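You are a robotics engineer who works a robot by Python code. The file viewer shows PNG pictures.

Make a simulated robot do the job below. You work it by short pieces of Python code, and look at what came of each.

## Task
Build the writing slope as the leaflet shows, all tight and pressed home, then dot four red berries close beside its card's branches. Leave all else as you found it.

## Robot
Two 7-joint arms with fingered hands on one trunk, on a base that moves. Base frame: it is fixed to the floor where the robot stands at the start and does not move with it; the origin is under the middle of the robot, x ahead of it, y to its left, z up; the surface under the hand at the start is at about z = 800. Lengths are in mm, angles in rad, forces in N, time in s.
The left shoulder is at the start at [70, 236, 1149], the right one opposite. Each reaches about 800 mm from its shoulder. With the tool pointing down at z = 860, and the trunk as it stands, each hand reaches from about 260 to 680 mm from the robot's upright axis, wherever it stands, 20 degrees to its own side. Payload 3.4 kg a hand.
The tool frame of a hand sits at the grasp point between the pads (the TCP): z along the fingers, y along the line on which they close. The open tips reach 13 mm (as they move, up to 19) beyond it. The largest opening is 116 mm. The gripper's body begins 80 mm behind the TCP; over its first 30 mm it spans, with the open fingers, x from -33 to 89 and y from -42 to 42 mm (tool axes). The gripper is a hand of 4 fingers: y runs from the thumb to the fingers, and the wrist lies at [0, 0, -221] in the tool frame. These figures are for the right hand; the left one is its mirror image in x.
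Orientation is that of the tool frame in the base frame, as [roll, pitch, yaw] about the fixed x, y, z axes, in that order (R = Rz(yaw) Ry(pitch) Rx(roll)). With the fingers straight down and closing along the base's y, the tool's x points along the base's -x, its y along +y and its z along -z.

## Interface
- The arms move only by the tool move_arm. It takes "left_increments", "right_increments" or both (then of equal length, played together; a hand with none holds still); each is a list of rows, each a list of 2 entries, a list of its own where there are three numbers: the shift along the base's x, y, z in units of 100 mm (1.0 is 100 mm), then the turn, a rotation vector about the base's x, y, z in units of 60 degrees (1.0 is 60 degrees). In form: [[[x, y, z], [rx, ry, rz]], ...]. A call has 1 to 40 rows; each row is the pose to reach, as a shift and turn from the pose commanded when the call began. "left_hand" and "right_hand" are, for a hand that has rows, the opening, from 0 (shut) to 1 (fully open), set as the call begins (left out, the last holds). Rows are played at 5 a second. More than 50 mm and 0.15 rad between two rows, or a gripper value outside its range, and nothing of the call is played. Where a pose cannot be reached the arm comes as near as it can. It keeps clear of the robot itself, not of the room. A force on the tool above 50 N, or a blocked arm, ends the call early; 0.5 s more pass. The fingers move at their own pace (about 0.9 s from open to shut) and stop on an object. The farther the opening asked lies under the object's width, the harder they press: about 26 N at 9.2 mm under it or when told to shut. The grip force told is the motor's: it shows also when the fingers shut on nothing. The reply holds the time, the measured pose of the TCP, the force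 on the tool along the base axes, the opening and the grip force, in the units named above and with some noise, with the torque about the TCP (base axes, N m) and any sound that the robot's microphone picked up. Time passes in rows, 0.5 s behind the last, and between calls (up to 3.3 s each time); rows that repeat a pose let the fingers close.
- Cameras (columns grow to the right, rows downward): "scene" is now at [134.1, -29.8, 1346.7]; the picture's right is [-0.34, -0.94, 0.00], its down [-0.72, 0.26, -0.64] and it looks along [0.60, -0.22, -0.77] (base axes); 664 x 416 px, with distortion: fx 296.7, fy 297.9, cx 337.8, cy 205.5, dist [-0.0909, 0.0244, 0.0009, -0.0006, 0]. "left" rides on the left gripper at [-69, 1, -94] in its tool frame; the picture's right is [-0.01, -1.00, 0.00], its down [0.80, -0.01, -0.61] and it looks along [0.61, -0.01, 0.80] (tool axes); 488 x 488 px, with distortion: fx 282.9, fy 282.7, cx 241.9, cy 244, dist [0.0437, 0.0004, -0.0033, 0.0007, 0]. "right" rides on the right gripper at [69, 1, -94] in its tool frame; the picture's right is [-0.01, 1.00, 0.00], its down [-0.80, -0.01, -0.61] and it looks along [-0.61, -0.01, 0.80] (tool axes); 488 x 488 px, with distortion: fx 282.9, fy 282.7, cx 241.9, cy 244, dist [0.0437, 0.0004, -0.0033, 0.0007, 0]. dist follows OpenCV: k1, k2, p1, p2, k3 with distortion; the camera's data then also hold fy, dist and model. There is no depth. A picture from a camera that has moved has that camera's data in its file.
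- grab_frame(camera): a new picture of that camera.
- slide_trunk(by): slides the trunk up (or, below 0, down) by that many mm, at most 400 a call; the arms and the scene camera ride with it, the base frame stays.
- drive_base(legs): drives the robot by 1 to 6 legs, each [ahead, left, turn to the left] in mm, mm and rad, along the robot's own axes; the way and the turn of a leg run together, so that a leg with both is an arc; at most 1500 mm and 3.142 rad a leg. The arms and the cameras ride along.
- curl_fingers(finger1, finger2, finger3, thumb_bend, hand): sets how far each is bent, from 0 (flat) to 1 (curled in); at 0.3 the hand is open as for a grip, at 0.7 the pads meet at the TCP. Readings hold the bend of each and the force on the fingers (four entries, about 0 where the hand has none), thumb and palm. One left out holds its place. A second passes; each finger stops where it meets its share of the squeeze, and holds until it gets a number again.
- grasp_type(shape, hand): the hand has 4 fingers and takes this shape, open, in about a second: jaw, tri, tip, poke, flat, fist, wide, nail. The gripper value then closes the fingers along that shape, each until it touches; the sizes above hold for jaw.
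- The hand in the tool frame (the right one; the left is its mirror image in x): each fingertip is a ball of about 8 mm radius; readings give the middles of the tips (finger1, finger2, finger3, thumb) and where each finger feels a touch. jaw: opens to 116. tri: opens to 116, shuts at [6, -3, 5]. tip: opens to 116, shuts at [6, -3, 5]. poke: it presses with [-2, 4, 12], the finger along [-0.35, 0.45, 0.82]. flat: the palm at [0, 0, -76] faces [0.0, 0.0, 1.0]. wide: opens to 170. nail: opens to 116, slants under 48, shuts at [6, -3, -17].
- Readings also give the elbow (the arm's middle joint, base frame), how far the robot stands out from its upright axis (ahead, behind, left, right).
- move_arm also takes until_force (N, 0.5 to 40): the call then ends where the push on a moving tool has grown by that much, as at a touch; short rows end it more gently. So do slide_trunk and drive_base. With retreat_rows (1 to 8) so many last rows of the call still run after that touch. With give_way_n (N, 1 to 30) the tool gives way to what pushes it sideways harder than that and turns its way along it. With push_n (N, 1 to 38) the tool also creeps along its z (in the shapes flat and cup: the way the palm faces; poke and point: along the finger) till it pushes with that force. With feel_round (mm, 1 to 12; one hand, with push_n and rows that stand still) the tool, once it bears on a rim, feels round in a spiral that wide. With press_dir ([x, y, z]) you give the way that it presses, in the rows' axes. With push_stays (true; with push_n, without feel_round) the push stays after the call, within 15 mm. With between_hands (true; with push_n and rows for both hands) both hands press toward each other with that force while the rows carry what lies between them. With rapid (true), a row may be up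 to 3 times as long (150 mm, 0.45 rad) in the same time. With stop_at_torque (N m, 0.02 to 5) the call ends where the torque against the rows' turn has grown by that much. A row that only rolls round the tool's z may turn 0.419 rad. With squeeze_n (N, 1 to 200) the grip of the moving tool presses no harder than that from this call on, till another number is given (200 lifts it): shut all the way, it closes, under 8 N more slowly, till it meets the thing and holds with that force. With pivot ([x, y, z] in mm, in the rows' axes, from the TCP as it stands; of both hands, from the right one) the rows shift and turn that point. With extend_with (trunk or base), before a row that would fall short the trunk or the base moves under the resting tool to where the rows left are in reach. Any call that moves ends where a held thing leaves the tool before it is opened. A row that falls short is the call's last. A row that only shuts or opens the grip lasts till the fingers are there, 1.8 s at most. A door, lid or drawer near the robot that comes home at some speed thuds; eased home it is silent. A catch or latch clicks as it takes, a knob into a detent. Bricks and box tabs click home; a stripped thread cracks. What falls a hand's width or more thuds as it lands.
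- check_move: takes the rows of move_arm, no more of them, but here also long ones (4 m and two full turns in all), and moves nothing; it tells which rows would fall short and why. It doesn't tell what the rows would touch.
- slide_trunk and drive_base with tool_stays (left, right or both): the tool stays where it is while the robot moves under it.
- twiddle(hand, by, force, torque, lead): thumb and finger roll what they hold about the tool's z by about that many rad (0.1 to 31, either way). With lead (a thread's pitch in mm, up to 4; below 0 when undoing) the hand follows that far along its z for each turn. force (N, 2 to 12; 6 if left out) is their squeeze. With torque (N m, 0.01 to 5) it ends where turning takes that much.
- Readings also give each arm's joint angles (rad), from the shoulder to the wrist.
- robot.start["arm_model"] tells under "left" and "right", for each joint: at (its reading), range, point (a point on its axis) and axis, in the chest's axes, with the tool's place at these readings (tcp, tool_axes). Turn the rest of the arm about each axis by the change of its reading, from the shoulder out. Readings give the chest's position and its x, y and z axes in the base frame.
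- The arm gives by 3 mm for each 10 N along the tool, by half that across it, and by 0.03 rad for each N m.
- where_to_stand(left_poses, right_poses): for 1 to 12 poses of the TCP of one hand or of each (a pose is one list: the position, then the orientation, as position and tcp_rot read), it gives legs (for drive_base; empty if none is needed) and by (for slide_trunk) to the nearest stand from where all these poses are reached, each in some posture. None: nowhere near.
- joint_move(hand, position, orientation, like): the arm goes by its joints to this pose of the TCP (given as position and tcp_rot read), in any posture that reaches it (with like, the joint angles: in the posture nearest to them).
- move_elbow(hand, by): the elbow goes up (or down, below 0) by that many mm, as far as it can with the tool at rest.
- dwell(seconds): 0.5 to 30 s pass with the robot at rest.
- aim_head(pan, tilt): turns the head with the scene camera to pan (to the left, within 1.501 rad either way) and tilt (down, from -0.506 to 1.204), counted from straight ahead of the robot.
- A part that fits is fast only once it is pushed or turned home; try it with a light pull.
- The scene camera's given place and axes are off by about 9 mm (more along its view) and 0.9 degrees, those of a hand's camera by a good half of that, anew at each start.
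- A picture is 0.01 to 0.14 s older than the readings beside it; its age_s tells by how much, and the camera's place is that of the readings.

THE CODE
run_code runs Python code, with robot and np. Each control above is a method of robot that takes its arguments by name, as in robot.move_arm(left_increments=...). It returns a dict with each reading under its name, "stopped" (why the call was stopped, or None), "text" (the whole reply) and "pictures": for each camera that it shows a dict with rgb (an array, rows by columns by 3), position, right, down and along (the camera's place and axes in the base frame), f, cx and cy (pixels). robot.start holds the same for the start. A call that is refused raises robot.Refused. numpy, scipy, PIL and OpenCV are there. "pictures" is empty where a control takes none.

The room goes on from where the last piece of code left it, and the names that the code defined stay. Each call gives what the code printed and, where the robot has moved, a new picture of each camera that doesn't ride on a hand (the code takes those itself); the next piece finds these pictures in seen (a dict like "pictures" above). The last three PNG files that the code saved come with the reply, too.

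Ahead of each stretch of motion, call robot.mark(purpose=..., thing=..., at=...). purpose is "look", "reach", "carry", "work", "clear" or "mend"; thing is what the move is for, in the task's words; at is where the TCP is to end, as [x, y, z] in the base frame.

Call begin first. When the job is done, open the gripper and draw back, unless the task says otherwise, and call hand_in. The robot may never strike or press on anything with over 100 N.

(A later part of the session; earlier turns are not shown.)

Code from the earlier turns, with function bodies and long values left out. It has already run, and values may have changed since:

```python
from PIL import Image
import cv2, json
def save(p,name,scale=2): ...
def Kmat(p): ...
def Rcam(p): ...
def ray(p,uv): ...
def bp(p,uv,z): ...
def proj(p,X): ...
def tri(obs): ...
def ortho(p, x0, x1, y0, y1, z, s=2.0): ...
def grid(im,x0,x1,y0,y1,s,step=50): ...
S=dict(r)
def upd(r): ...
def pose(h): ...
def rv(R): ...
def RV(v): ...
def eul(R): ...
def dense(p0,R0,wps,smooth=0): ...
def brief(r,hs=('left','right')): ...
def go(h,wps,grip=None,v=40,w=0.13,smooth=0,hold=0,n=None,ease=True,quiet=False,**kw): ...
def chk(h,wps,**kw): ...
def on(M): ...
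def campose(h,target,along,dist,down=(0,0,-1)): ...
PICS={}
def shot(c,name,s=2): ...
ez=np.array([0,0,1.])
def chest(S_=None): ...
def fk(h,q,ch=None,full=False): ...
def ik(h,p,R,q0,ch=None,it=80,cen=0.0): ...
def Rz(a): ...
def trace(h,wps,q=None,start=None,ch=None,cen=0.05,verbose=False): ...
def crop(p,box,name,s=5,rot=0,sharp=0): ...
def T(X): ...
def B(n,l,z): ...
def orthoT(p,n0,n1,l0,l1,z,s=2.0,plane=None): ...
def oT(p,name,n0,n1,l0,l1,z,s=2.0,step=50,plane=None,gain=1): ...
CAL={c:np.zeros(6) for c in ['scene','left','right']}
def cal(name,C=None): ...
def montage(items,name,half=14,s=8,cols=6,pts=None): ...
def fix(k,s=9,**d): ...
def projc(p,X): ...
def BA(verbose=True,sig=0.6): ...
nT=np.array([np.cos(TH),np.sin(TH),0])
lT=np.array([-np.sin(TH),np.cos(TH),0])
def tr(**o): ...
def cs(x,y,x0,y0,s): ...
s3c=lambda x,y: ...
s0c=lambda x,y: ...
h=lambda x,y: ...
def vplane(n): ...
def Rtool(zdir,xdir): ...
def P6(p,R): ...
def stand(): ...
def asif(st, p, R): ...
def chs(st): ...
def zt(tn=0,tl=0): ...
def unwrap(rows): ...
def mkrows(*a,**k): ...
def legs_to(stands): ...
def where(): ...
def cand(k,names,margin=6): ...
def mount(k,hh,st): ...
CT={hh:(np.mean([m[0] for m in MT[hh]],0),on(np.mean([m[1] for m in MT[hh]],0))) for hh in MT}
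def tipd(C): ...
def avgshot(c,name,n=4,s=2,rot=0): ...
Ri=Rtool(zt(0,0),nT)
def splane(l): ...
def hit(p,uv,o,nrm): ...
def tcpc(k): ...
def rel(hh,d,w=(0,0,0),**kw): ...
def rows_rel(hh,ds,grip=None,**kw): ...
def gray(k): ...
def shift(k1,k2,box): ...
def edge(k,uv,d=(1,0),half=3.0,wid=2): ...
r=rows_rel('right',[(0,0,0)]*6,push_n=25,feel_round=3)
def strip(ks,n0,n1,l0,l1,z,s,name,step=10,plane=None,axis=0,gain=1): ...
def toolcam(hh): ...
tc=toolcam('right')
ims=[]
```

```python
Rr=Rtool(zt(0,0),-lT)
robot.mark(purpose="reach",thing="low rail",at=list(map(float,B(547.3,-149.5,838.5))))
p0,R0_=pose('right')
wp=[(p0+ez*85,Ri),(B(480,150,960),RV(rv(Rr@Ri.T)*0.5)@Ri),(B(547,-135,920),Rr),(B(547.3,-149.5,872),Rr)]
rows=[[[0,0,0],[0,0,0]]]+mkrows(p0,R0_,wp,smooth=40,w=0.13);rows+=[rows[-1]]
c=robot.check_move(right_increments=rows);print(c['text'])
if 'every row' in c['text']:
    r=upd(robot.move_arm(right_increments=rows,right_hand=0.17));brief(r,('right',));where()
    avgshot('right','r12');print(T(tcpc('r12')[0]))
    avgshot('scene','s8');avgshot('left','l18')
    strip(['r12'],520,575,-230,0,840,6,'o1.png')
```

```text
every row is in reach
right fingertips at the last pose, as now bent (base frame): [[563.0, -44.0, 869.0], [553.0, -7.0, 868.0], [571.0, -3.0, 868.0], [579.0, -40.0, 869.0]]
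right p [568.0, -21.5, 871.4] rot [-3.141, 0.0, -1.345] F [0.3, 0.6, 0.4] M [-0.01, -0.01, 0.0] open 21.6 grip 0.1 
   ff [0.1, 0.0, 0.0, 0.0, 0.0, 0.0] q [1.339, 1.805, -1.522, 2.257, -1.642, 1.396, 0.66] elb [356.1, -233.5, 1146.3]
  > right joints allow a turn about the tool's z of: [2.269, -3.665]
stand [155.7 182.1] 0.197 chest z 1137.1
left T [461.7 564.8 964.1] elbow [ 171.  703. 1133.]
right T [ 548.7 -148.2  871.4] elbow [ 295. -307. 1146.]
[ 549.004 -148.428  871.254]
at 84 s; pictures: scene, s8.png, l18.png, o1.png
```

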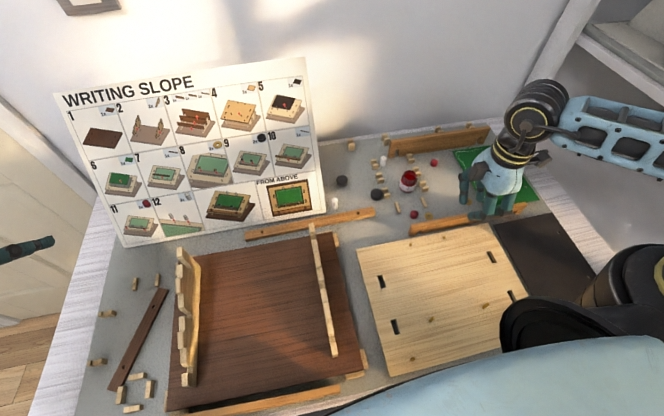

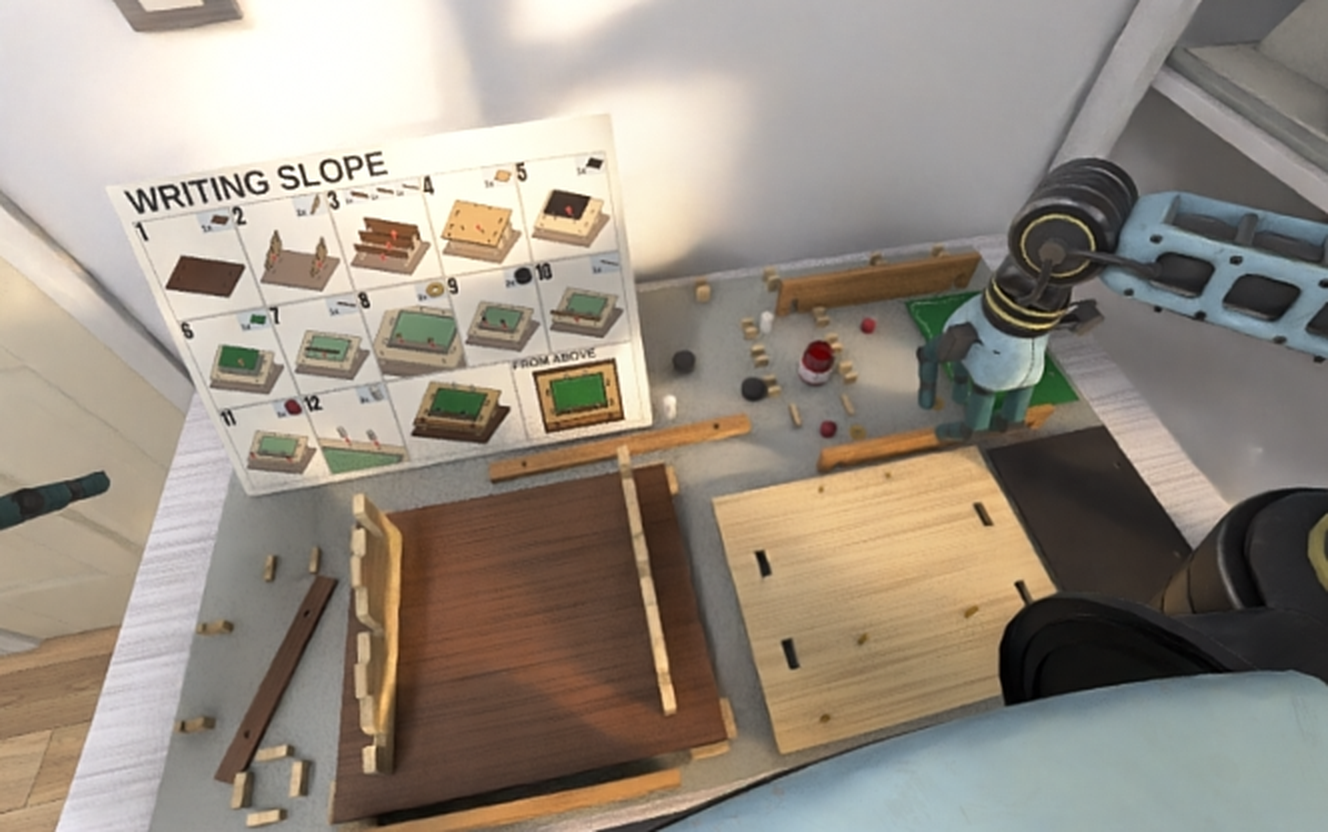

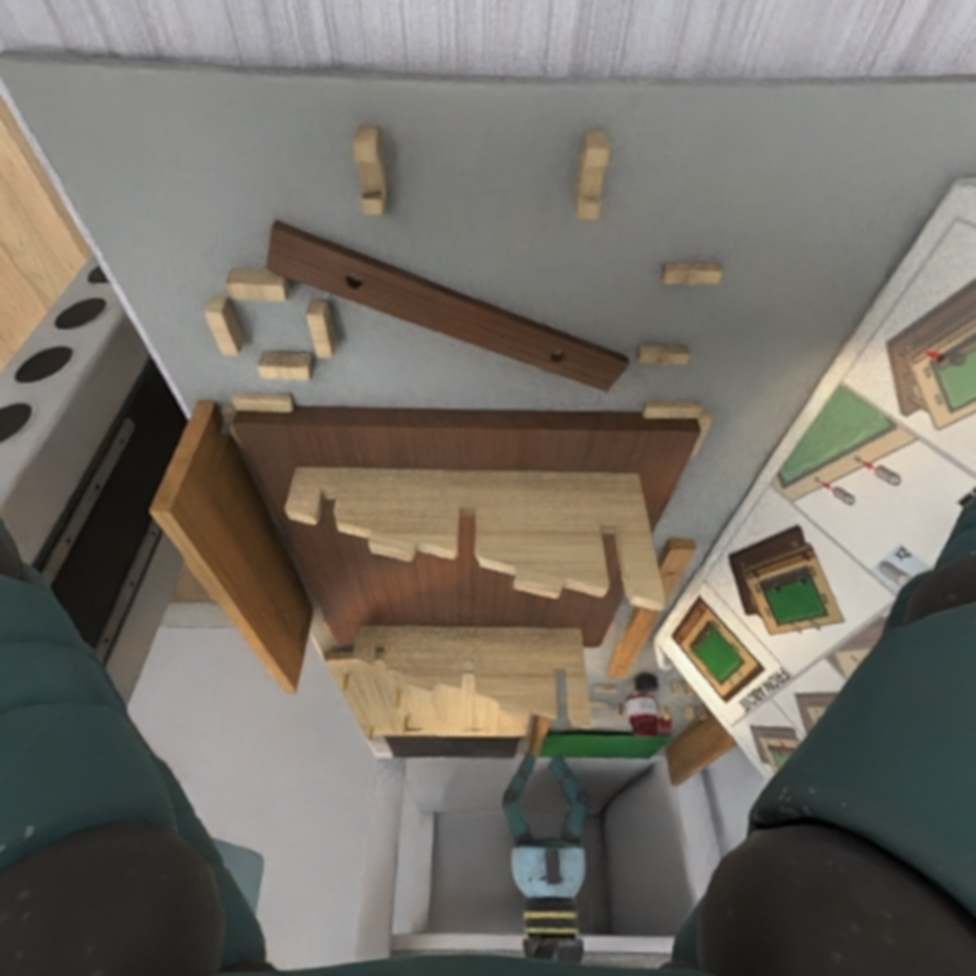

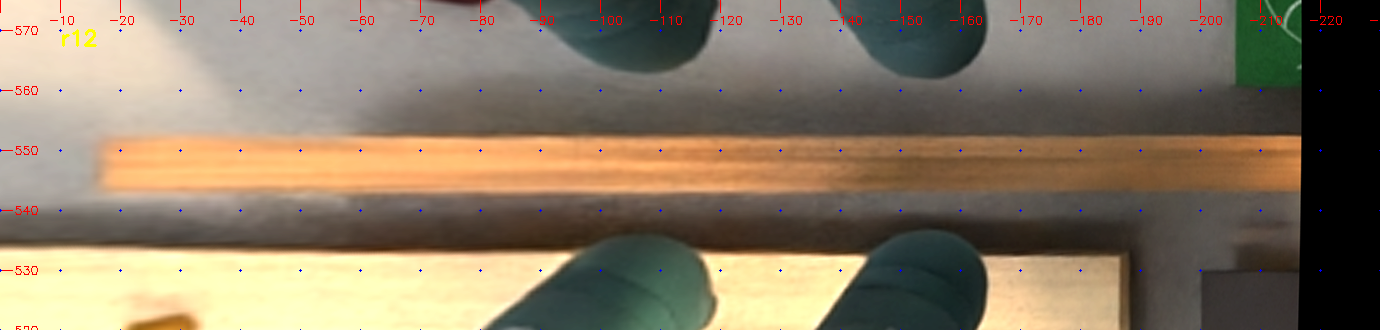

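```python
r=rows_rel('right',[(-1.2,-1,-8),(-1.2,-1,-18),(-1.2,-1,-26),(-1.2,-1,-32)],grip=0.15)
r=rows_rel('right',[(0,0,0)]*2,grip=0,squeeze_n=26);print(S['right_fingertips'])
avgshot('right','r13');print(T(tcpc('r13')[0]))
if 3<S['right_opening']<10:
    robot.mark(purpose="carry",thing="low rail",at=list(map(float,B(376,283,858))))
    p0=pose('right')[0]
    wp=[(p0+ez*45,Rr),(B(490,-60,950),Rr),(B(390,150,940),Rr),(B(376,283,925),Rr),(B(376,283,903),Rr)]
    c=chk('right',wp,smooth=40,v=38,w=0.12)
    if 'every row' in c['text']:
        r=go('right',wp,smooth=40,v=38,w=0.12,hold=2);where()
        avgshot('right','r14');print(T(tcpc('r14')[0]))
        avgshot('left','l19');avgshot('scene','s9')
```

```text
right p [565.4, -24.6, 838.4] rot [-3.141, 0.0, -1.345] F [-0.1, 0.2, 1.3] M [-0.01, -0.03, -0.02] open 16.4 grip 0.2 
   ff [1.2, 0.1, 0.0, 0.0, 0.1, 0.1] q [1.278, 1.785, -1.58, 2.234, -1.707, 1.299, 0.667] elb [361.2, -237.4, 1146.5]
  > right_touch: [[19.6, 17.3, 13.7], -, -, -]
  > right joints allow a turn about the tool's z of: [2.269, -3.665]
   T [ 545.5 -150.7  838.4] F(T) [-0.1  0.2  1.3] M(T) [-0.02 -0.03 -0.02]
right p [565.3, -24.3, 838.0] rot [-3.141, 0.0, -1.345] F [0.1, -0.1, 0.6] M [-0.01, -0.02, 0.01] open 6.5 grip 25.7 
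   ff [23.6, 23.2, 23.0, 0.0, 23.8, 0.0] q [1.276, 1.785, -1.581, 2.236, -1.709, 1.297, 0.668] elb [361.2, -237.4, 1146.5]
  > left_mean force: [-0.17, -0.04, 0.02]
  > right_mean force: [0.18, 0.07, 0.44]
  > right_touch: [[18.6, 5.0, 3.9], [-18.5, 5.2, 4.2], [-19.3, -3.9, 3.7], [19.5, -3.9, 3.5]]
  > right joints allow a turn about the tool's z of: [2.269, -3.665]
   T [ 545.5 -150.4  838. ] F(T) [ 0.1 -0.1  0.6] M(T) [-0.01 -0.02  0.01]
[[18.7, 9.7, 4.3], [-18.7, 10.1, 3.4], [-19.1, -9.6, 3.6], [18.6, -9.1, 2.8]]
[ 546.532 -149.41   838.744]
16 rows: right hand would fall short: row 5, 6, 7, 8, 9, 10, 11, 12, 13, 14, 15, 16 (row 5: joint 4 at its end (1 is at the shoulder); short by 24.0 mm and 0.0 rad; another posture of the arm reaches the last pose; with extend_with the robot looks for a place from which the rows are in reach)
right fingertips at the last pose, as now bent (base frame): [[298.0, 339.0, 901.0], [290.0, 376.0, 901.0], [309.0, 380.0, 901.0], [317.0, 343.0, 902.0]]
at 87 s; pictures: scene, r13.png
```

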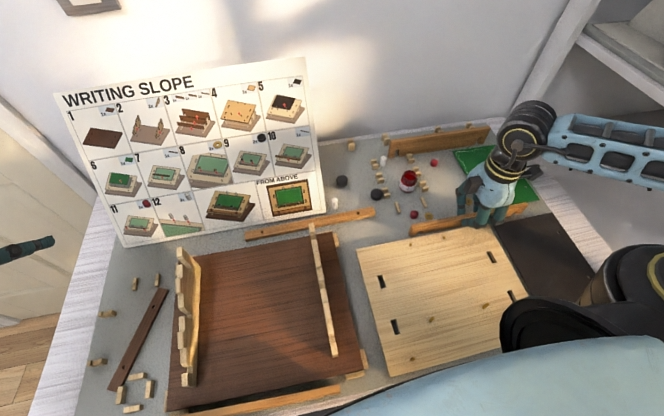

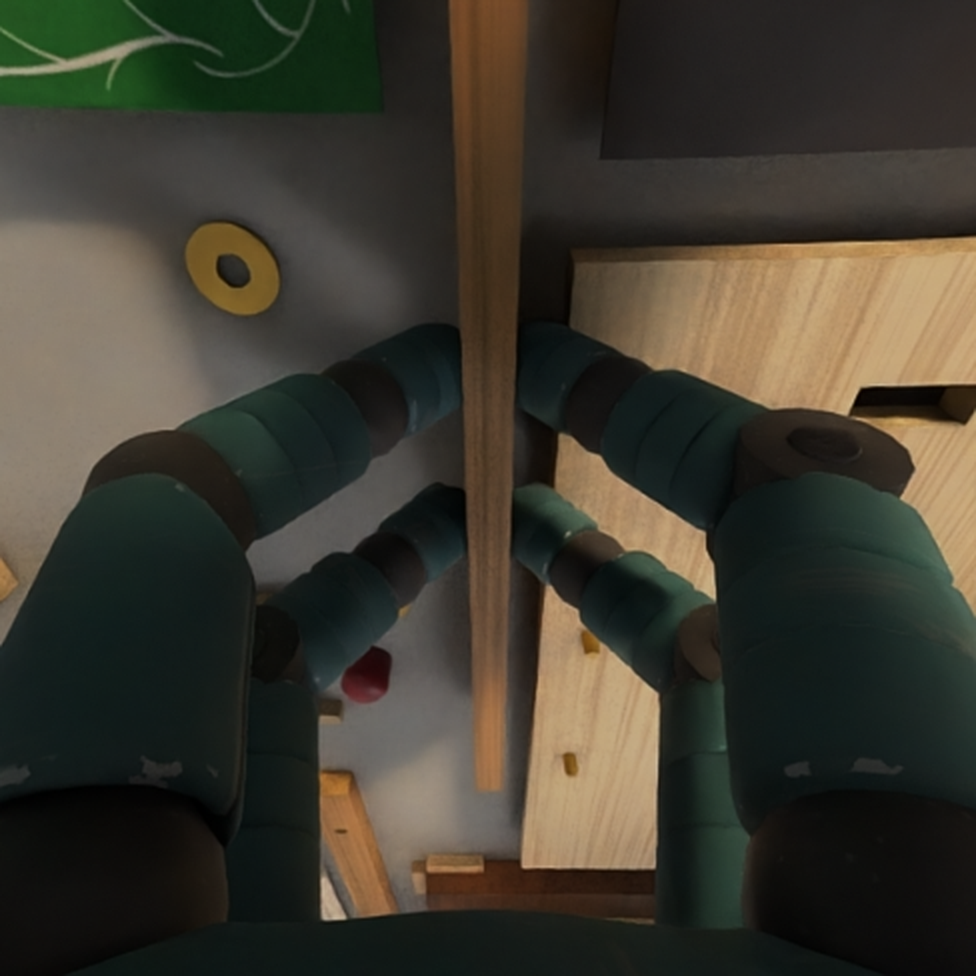

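```python
p0=pose('right')[0]
wp=[(p0+ez*50,Rr),(B(535,-90,958),Rr),(B(490,140,955),Rr),(B(400,265,945),Rr),(B(376,283,920),Rr),(B(376,283,900),Rr)]
c=chk('right',wp,smooth=40,v=38,w=0.12)
if 'every row' in c['text']:
    r=go('right',wp,smooth=40,v=38,w=0.12,hold=2);where()
    avgshot('right','r14');print(T(tcpc('r14')[0]))
    avgshot('left','l19');avgshot('scene','s9')
```

```text
17 rows: every row is in reach
right fingertips at the last pose, as now bent (base frame): [[298.0, 339.0, 898.0], [290.0, 376.0, 898.0], [309.0, 380.0, 898.0], [317.0, 343.0, 899.0]]
right p [305.1, 359.8, 900.3] rot [-3.141, 0.0, -1.345] F [-1.2, -0.8, -1.7] M [0.03, 0.04, 0.03] open 6.5 grip 25.8 
   ff [22.9, 22.9, 22.8, 0.0, 23.0, 0.1] q [1.517, 0.086, -1.602, 2.121, -1.639, 1.567, 2.238] elb [521.9, 143.0, 1125.2]
  > left_mean force: [0.19, -0.2, -0.29]
  > right_mean force: [0.0, 0.57, -0.65]
  > right_touch: [[19.4, 5.5, 4.4], [-18.6, 5.8, 3.9], [-19.1, -3.9, 4.0], [19.2, -3.8, 2.5]]
  > right joints allow a turn about the tool's z of: [0.698, -5.236]
stand [155.7 182.1] 0.197 chest z 1141.4
left T [461.  564.  964.7] elbow [ 168.  703. 1140.]
right T [378.  282.3 900.3] elbow [ 541.   22. 1125.]
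[378.248 282.872 902.027]
at 91 s; pictures: scene, r14.png, l19.png, s9.png
```

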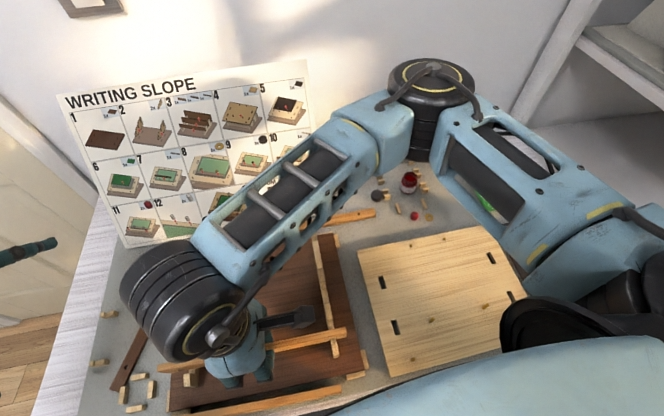

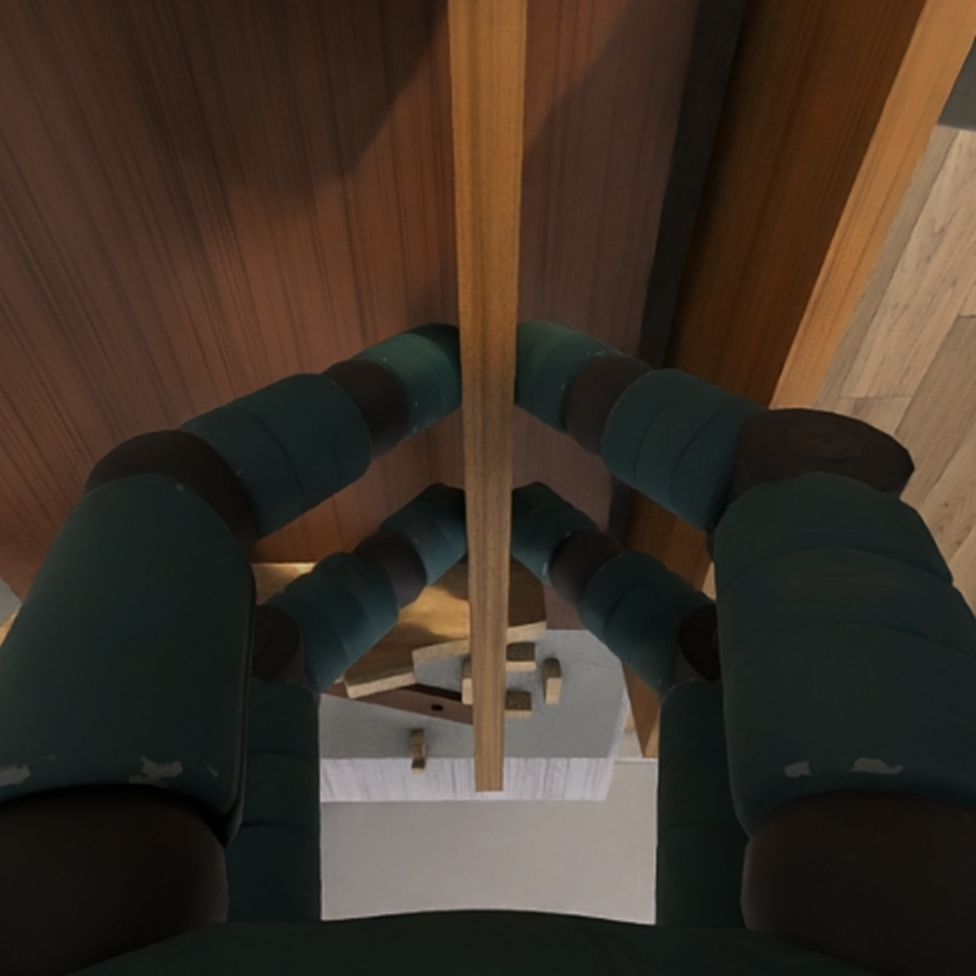

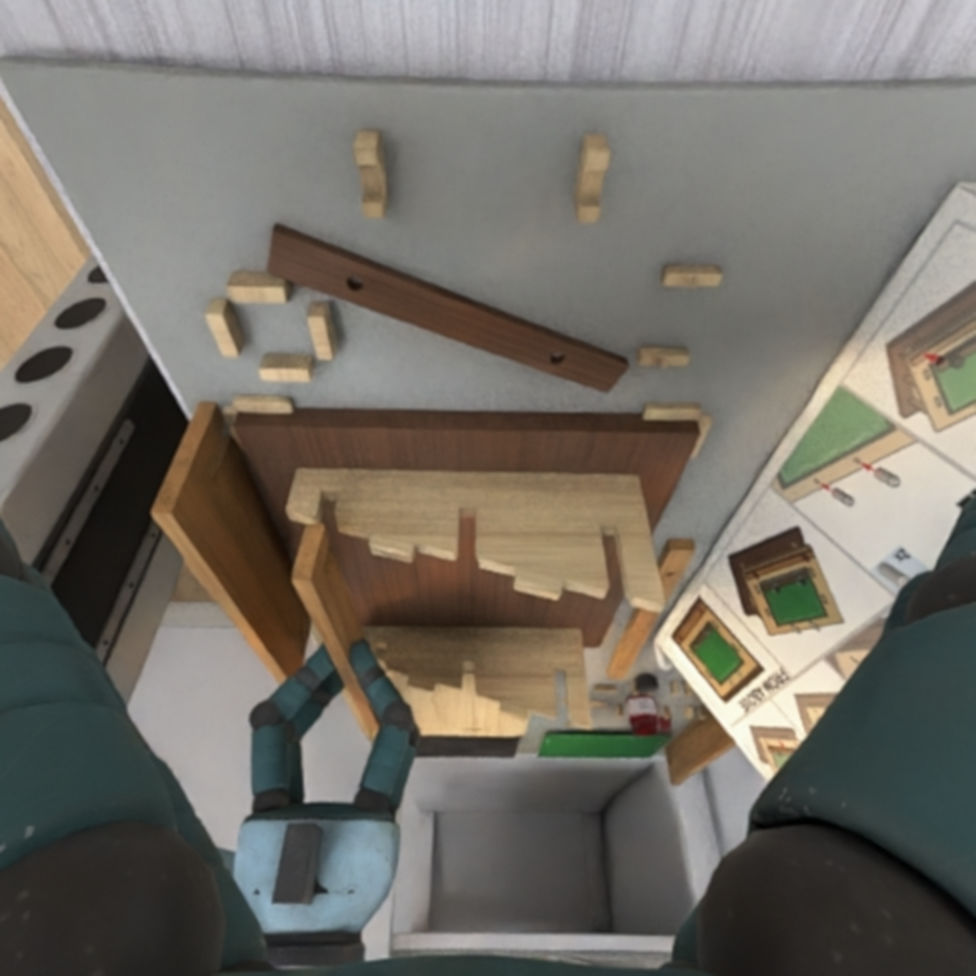

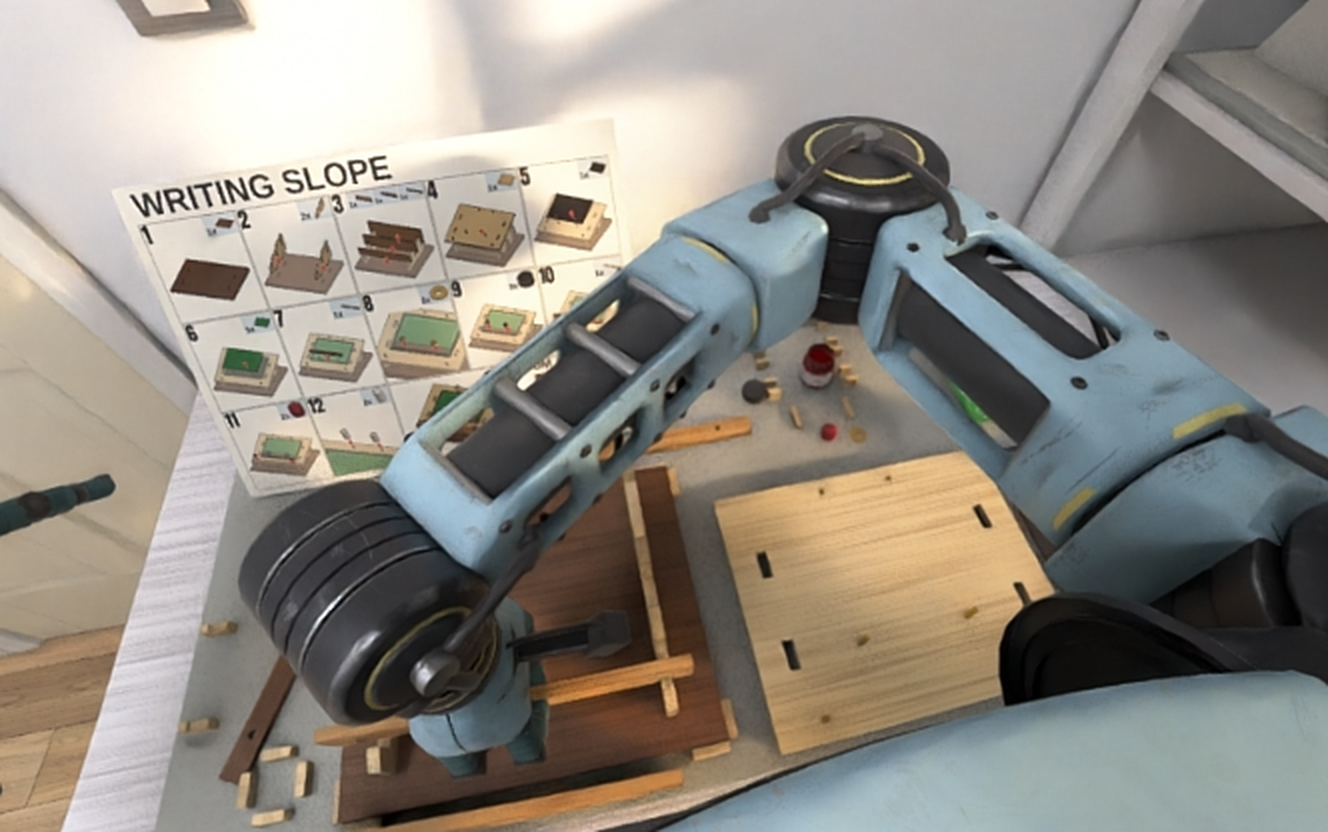

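```python
p=cal('r14');zt_=902+3
for a,b in [((448,15),(528,15)),((455,200),(520,200)),((466,450),(514,450)),((470,620),(507,620)),((475,780),(503,780))]:
    A=T(bp(p,edge('r14',h(*a)),zt_));Bb=T(bp(p,edge('r14',h(*b)),zt_));print(A.round(1),((A[0]+Bb[0])/2).round(2),(A[0]-Bb[0]).round(1))
for z in (904,905,906):print('end',T(bp(p,edge('r14',h(489,791),(0,1)),z)))
p=cal('r13')
for z in (840,841,842):print('end13',T(bp(p,edge('r13',h(489,791),(0,1)),z)))
p=cal('r12')
print('panel front end',[T(hit(cal('r14'),edge('r14',h(545,v)),lT*388.7,lT)).round(1) for v in (590,605,618)])
def fplane(l): return (lT*l,ez,nT,lT)
strip(['l19'],815,920,340,430,0,8,'o1.png',plane=fplane(413))
strip(['l19','r14'],815,920,340,430,0,7,'o2.png',plane=fplane(397.7),axis=1)
strip(['s9'],340,410,135,200,905,10,'o3.png');strip(['s9'],340,410,135,200,860,10,'o4.png')
Image.fromarray(np.hstack([np.array(Image.open('o3.png')),np.array(Image.open('o4.png'))])).save('o4.png')
Image.open('o1.png').save('o1.png');Image.open('o2.png').save('o2.png')
```

```text
[382.  216.9 905. ] 377.4 9.2
[382.  236.1 905. ] 377.41 9.1
[382.1 278.2 905. ] 377.52 9.2
[382.4 327.7 905. ] 377.76 9.2
[382.8 408.1 905. ] 378.18 9.3
end [378.231 418.387 904.   ]
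end [378.226 416.161 905.   ]
end [378.22  413.935 906.   ]
end13 [546.66  -13.102 840.   ]
end13 [546.651 -15.316 841.   ]
end13 [546.642 -17.53  842.   ]
panel front end [array([355.9, 388.7, 840.6]), array([356.1, 388.7, 848.2]), array([356.2, 388.7, 854.6])]
at 91 s; pictures: o4.png, o1.png, o2.png
```

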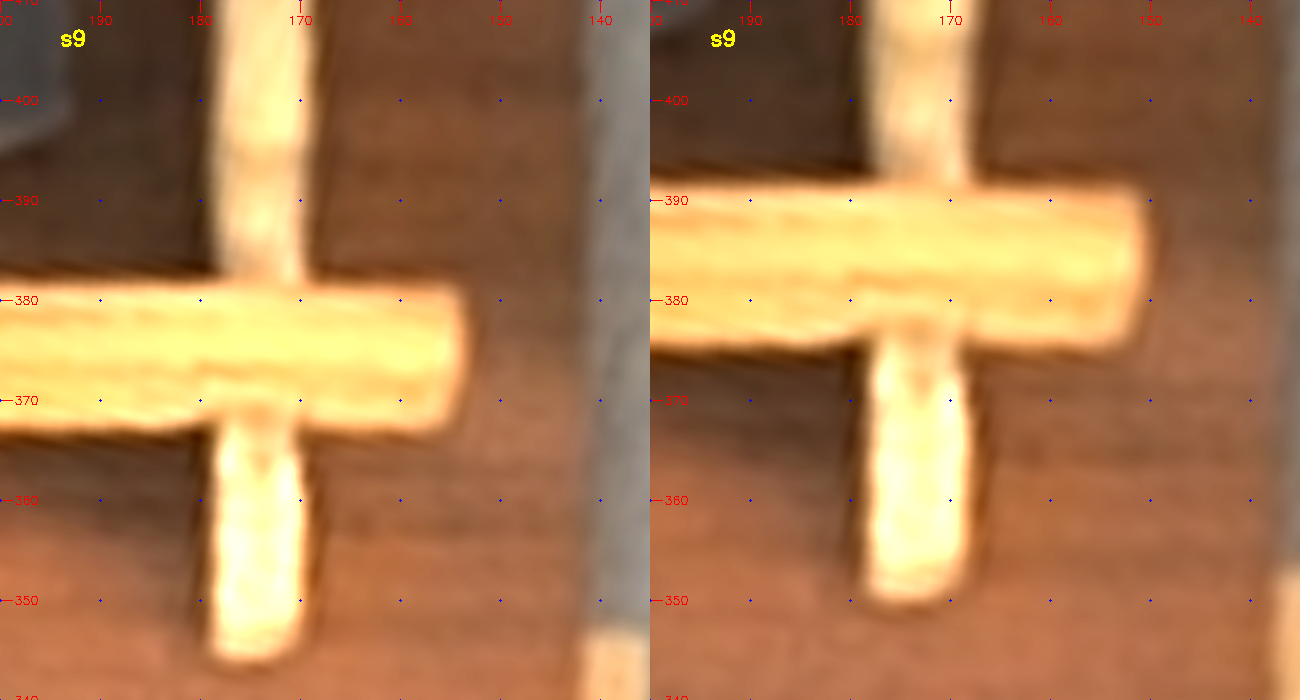

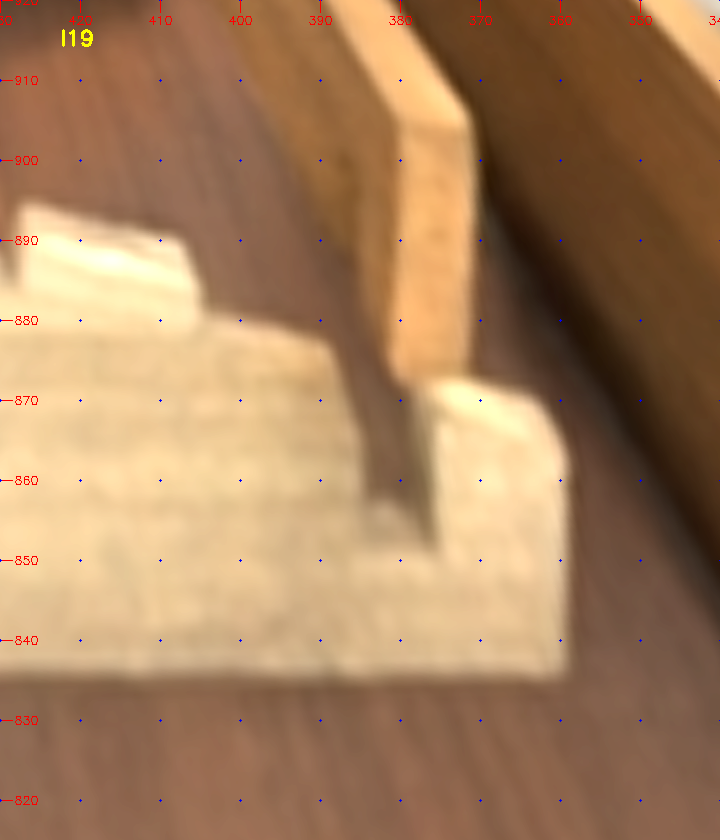

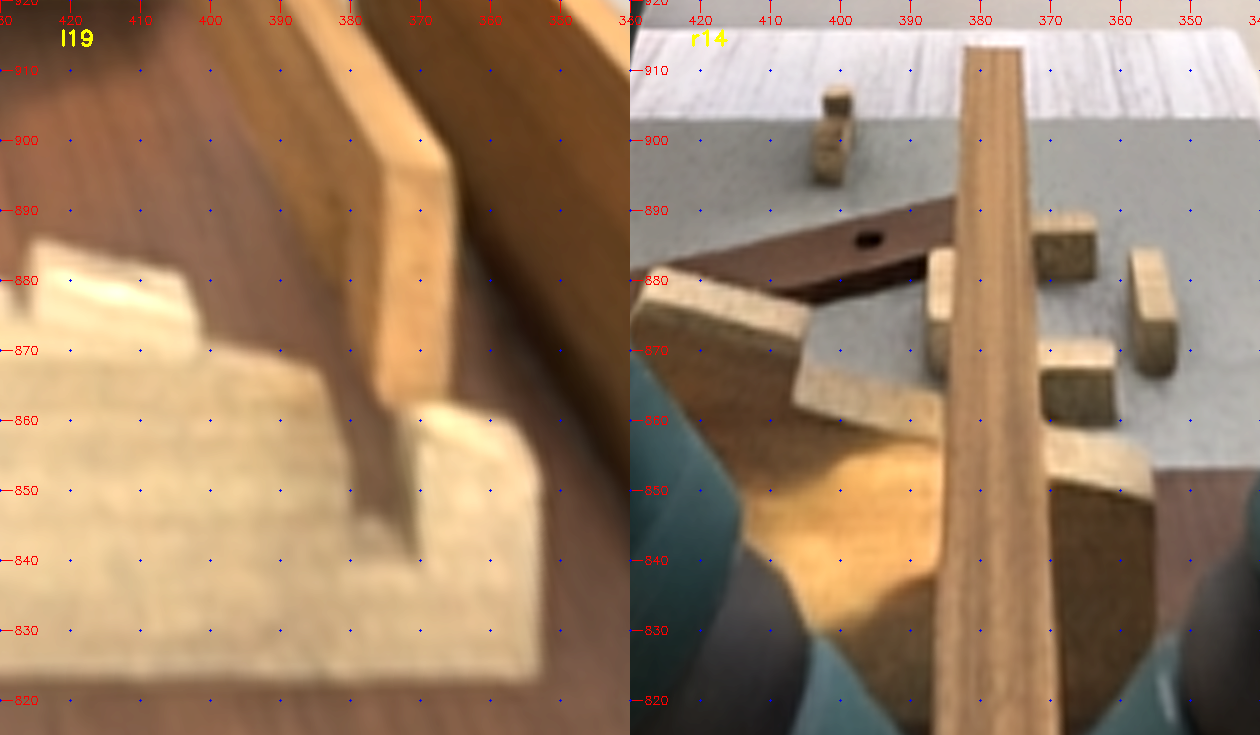

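```python
robot.mark(purpose="work",thing="low rail",at=list(map(float,B(377,283,855))))
r=rows_rel('right',[(-0.2,0,-z) for z in (4,9,14,18,22,26,29,32,35,39,43,46,49,52,55)],until_force=10)
avgshot('left','l20');avgshot('right','r15')
strip(['l20'],815,920,340,430,0,8,'l20.png',plane=fplane(413))
```

```text
STOPPED: stopped in row 15 (right hand): the force on the tool changed by as much as was asked; the commanded pose now lies on the row's line, as far along as the tool got
right p [304.2, 359.3, 851.7] rot [-3.141, 0.0, -1.344] F [-0.3, -0.3, 2.5] M [0.03, 0.04, 0.0] open 6.7 grip 26.2 
   ff [25.2, 24.8, 24.6, 0.1, 24.7, 0.0] q [1.449, 0.082, -1.726, 2.096, -1.763, 1.489, 2.231] elb [520.7, 142.7, 1105.5]
  > right_touch: [[19.2, 5.1, 3.9], [-18.7, 4.8, 3.1], [-18.8, -4.0, 4.0], [19.3, -3.8, 2.8]]
  > right joints allow a turn about the tool's z of: [0.873, -5.236]
  > stopped in row 15 (right hand): the force on the tool changed by as much as was asked; the commanded pose now lies on the row's line, as far along as the tool got
   T [377.  282.  851.7] F(T) [-0.4 -0.2  2.5] M(T) [0.04 0.03 0.  ]
at 95 s; pictures: scene, r15.png, l20.png
```

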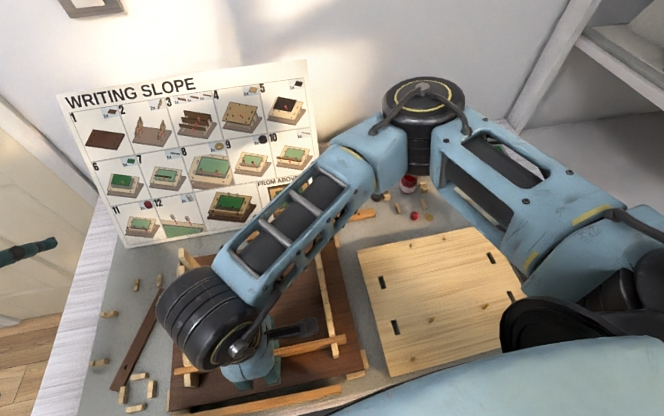

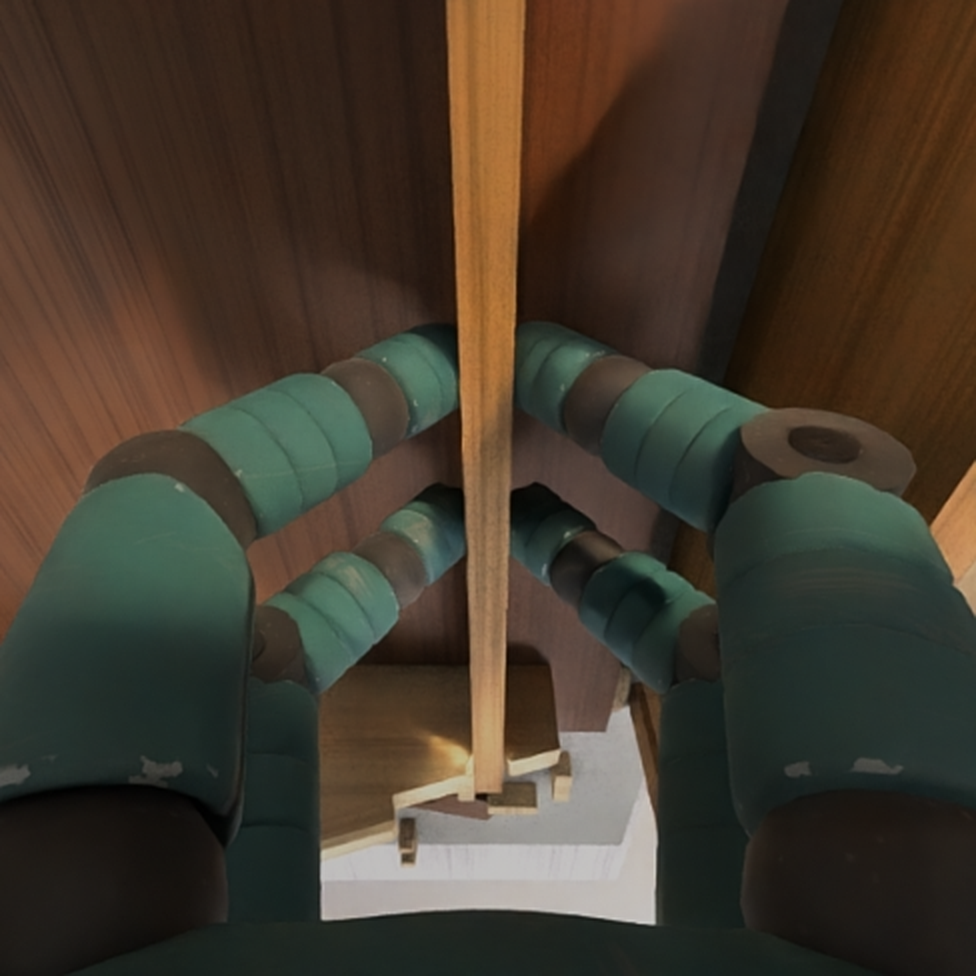

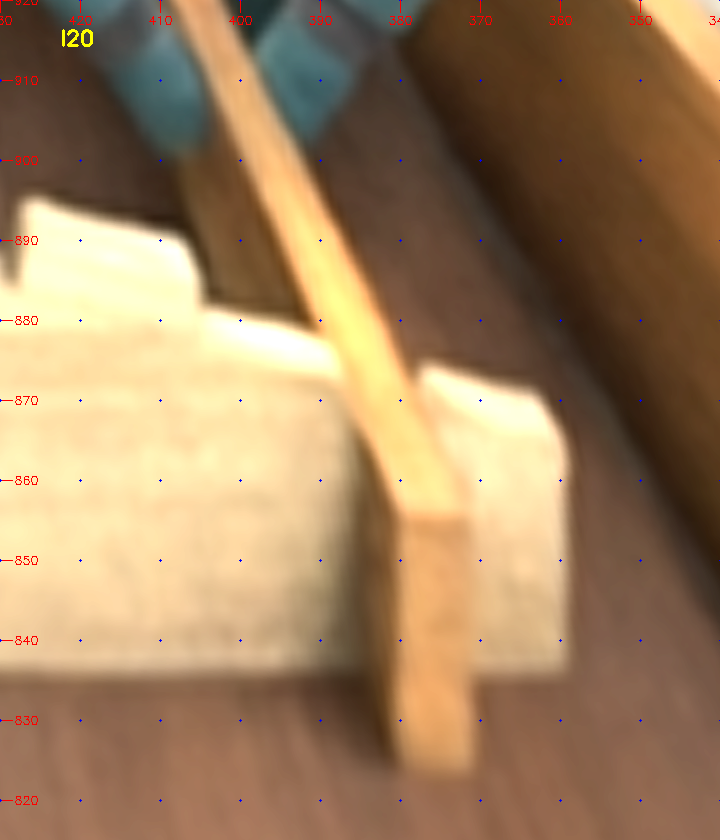

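```python
r=rows_rel('right',[(0,0,-3),(0,0,-6),(0,0,-6),(0,0,0)])
robot.mark(purpose="reach",thing="middle rail",at=list(map(float,B(764,-175,849))))
p0,R0_=pose('right')
wp=[(p0+ez*60,Rr),(B(440,250,950),Rr),(B(600,40,955),Rr),(B(760,-170,925),Rr),(B(764,-175,890),Rr)]
rows=[[[0,0,0],[0,0,0]]]+mkrows(p0,R0_,wp,smooth=40,w=0.13);rows+=[rows[-1]]
c=robot.check_move(right_increments=rows);print(c['text'])
if 'every row' in c['text']:
    r=upd(robot.move_arm(right_increments=rows,right_hand=0.22));brief(r,('right',));where()
    avgshot('right','r16');print(T(tcpc('r16')[0]))
    avgshot('scene','s10')
    strip(['r16'],735,810,-255,-25,861,6,'o1.png')
```

```text
right p [304.1, 359.5, 851.7] rot [-3.141, 0.0, -1.345] F [0.3, -0.7, 0.4] M [0.03, 0.01, 0.0] open 6.8 grip 25.9 
   ff [24.7, 25.0, 25.4, 0.0, 24.3, 0.0] q [1.449, 0.082, -1.726, 2.096, -1.763, 1.489, 2.232] elb [520.7, 142.7, 1105.5]
  > right_touch: [[18.8, 4.5, 3.8], [-19.0, 5.3, 3.4], [-19.0, -4.9, 4.1], [18.6, -4.0, 3.6]]
  > right joints allow a turn about the tool's z of: [0.873, -5.236]
   T [376.9 282.2 851.7] F(T) [ 0.1 -0.7  0.4] M(T) [0.03 0.   0.  ]
every row is in reach
right fingertips at the last pose, as now bent (base frame): [[779.0, -20.0, 886.0], [770.0, 17.0, 887.0], [788.0, 21.0, 886.0], [797.0, -16.0, 887.0]]
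right p [784.7, 1.5, 887.9] rot [-3.141, 0.0, -1.345] F [-0.1, -0.7, 0.6] M [0.01, -0.02, -0.01] open 25.2 grip 0.1 
   ff [0.0, 0.1, 0.1, 0.1, 0.0, 0.0] q [1.419, 1.103, -1.447, 1.192, -1.628, 1.532, 0.286] elb [504.7, -118.6, 1122.8]
  > right joints allow a turn about the tool's z of: [2.618, -3.142]
stand [155.7 182.1] 0.197 chest z 1143.0
left T [461.4 563.8 964.3] elbow [ 170.  704. 1139.]
right T [ 765.1 -174.4  887.9] elbow [ 465. -229. 1123.]
[ 765.894 -173.572  889.794]
at 102 s; pictures: scene, r16.png, s10.png, o1.png
```

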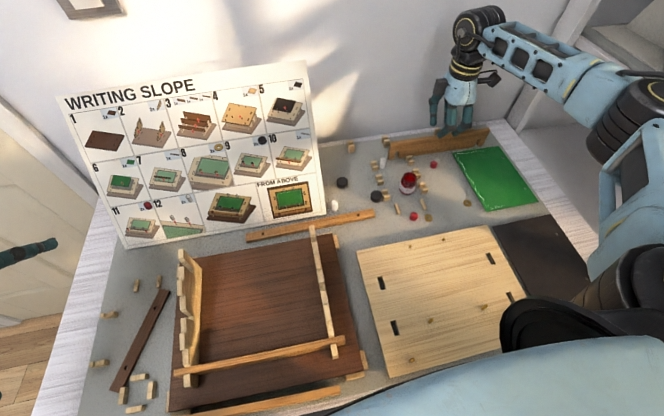

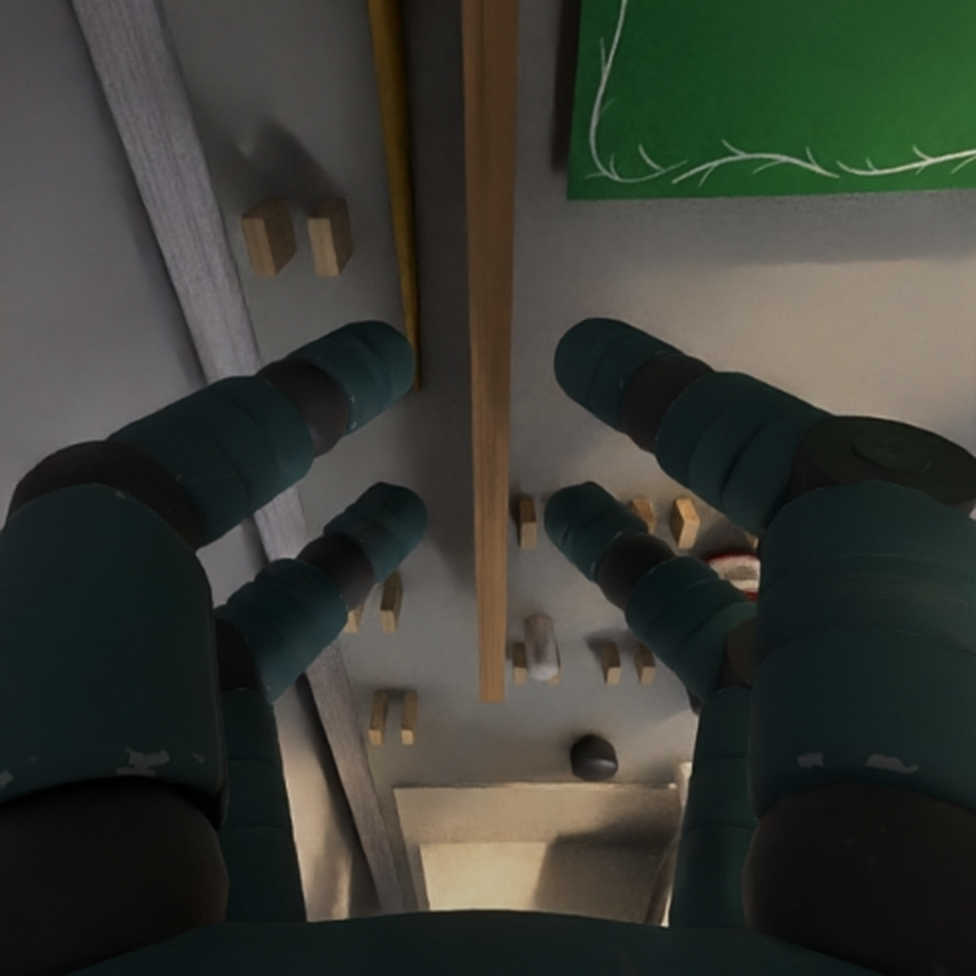

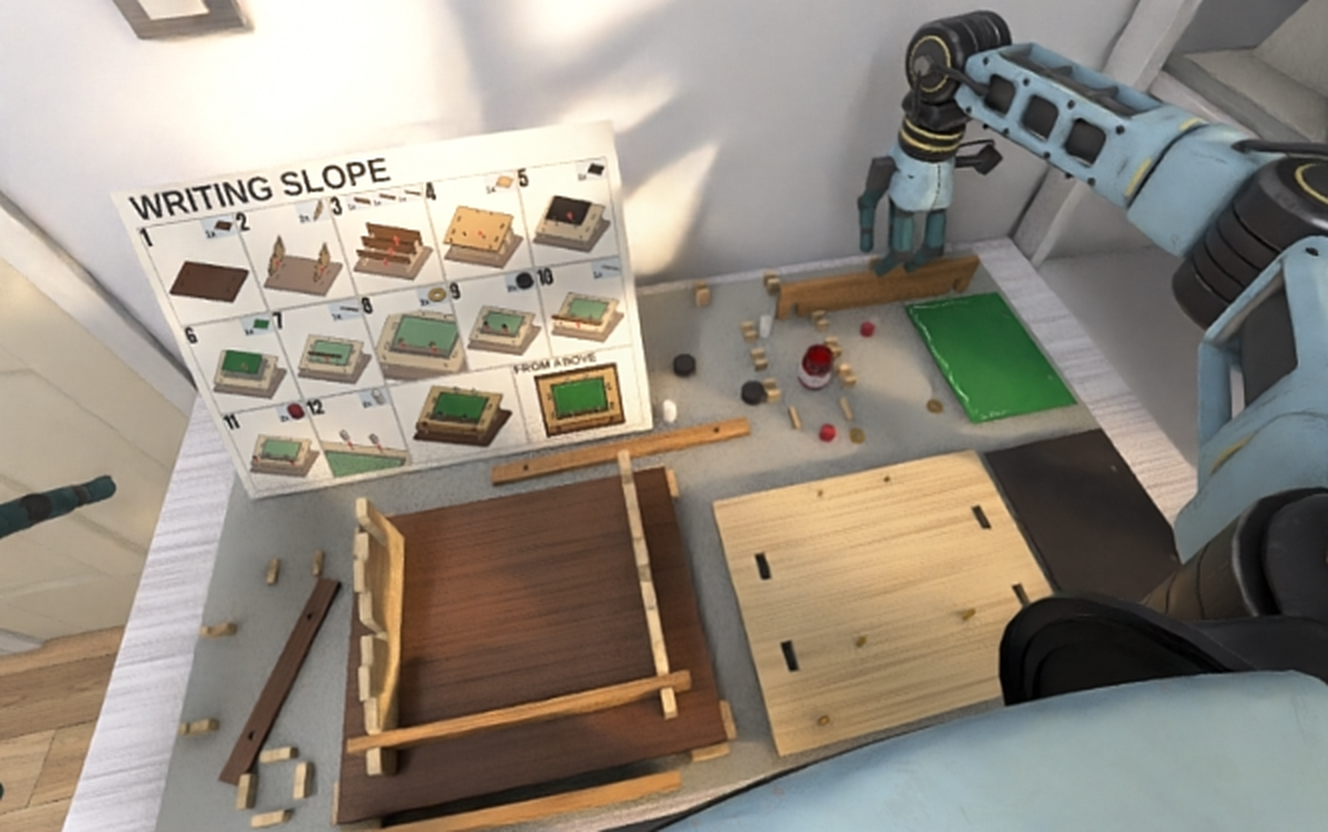

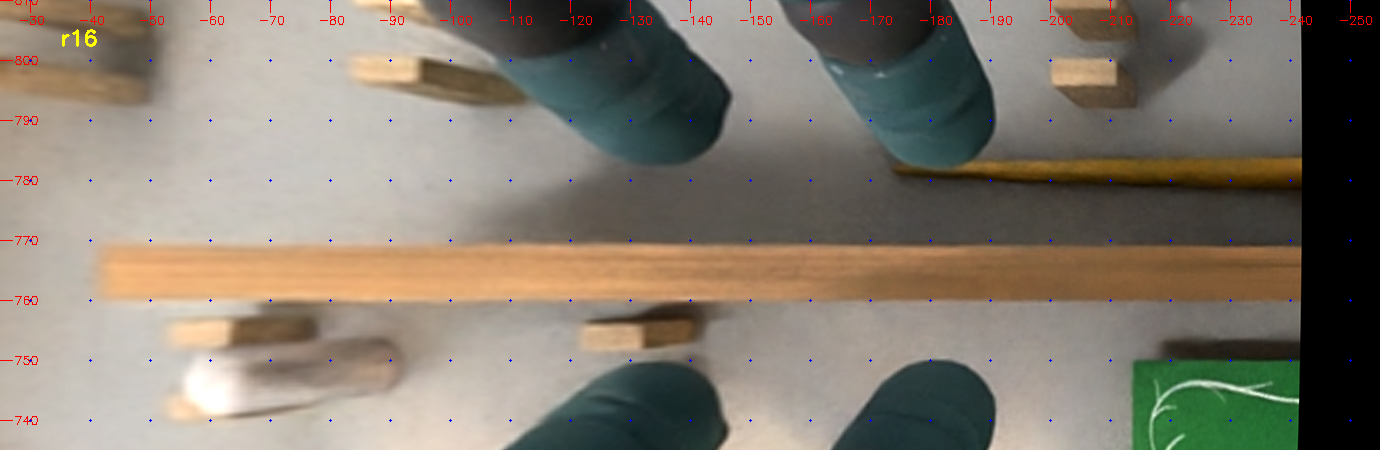

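```python
r=rows_rel('right',[(-1.4,-0.5,-10),(-1.4,-0.5,-22),(-1.4,-0.5,-33),(-1.4,-0.5,-40)])
r=rows_rel('right',[(0,0,0)]*2,grip=0,squeeze_n=26)
if 3<S['right_opening']<10:
    robot.mark(purpose="carry",thing="middle rail",at=list(map(float,B(454,283,864))))
    p0=pose('right')[0]
    wp=[(p0+ez*70,Rr),(B(640,-100,972),Rr),(B(500,130,972),Rr),(B(455,275,965),Rr),(B(454.5,283,935),Rr)]
    c=chk('right',wp,smooth=40,v=38,w=0.12)
    if 'every row' in c['text']:
        r=go('right',wp,smooth=40,v=38,w=0.12,hold=2);where()
        avgshot('right','r17');print(T(tcpc('r17')[0]))
        avgshot('left','l21');avgshot('scene','s11')
        strip(['l21'],815,960,410,500,0,6,'o1.png',plane=fplane(413));strip(['l21'],815,960,410,500,0,6,'o2.png',plane=fplane(397.7))
        strip(['s11'],420,507,135,200,947,10,'o3.png')
        Image.fromarray(np.hstack([np.array(Image.open(f)) for f in ['o1.png','o2.png','o3.png']])).save('o4.png')
        save(PICS['r17'],'r17.png');save(PICS['s11'],'s11.png')
```

```text
right p [782.0, 1.9, 850.4] rot [-3.141, 0.0, -1.345] F [-0.6, 0.3, 0.3] M [0.0, 0.0, -0.01] open 25.2 grip 0.0 
   ff [0.0, 0.0, 0.1, 0.0, 0.0, 0.1] q [1.344, 1.094, -1.461, 1.182, -1.63, 1.443, 0.286] elb [500.7, -122.7, 1110.1]
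  > right joints allow a turn about the tool's z of: [2.618, -3.142]
   T [ 762.5 -173.4  850.4] F(T) [-0.5  0.4  0.3] M(T) [ 0.    0.   -0.01]
right p [782.0, 1.9, 850.1] rot [-3.141, 0.0, -1.345] F [-0.1, -0.4, -0.4] M [-0.02, 0.02, 0.01] open 2.1 grip 25.7 
   ff [24.9, 23.4, 23.2, 0.0, 25.0, 0.0] q [1.342, 1.094, -1.461, 1.183, -1.63, 1.442, 0.286] elb [500.7, -122.7, 1110.1]
  > left_mean force: [-0.2, -0.03, 0.11]
  > right_mean force: [-0.02, 0.08, -0.07]
  > right_touch: [[19.4, 5.4, 5.4], [-18.6, 5.3, 3.9], [-19.0, -3.8, 4.2], [18.9, -2.2, 5.2]]
  > right joints allow a turn about the tool's z of: [2.618, -3.142]
   T [ 762.5 -173.4  850.1] F(T) [-0.2 -0.4 -0.4] M(T) [-0.02  0.02  0.01]
at 105 s; pictures: scene
```

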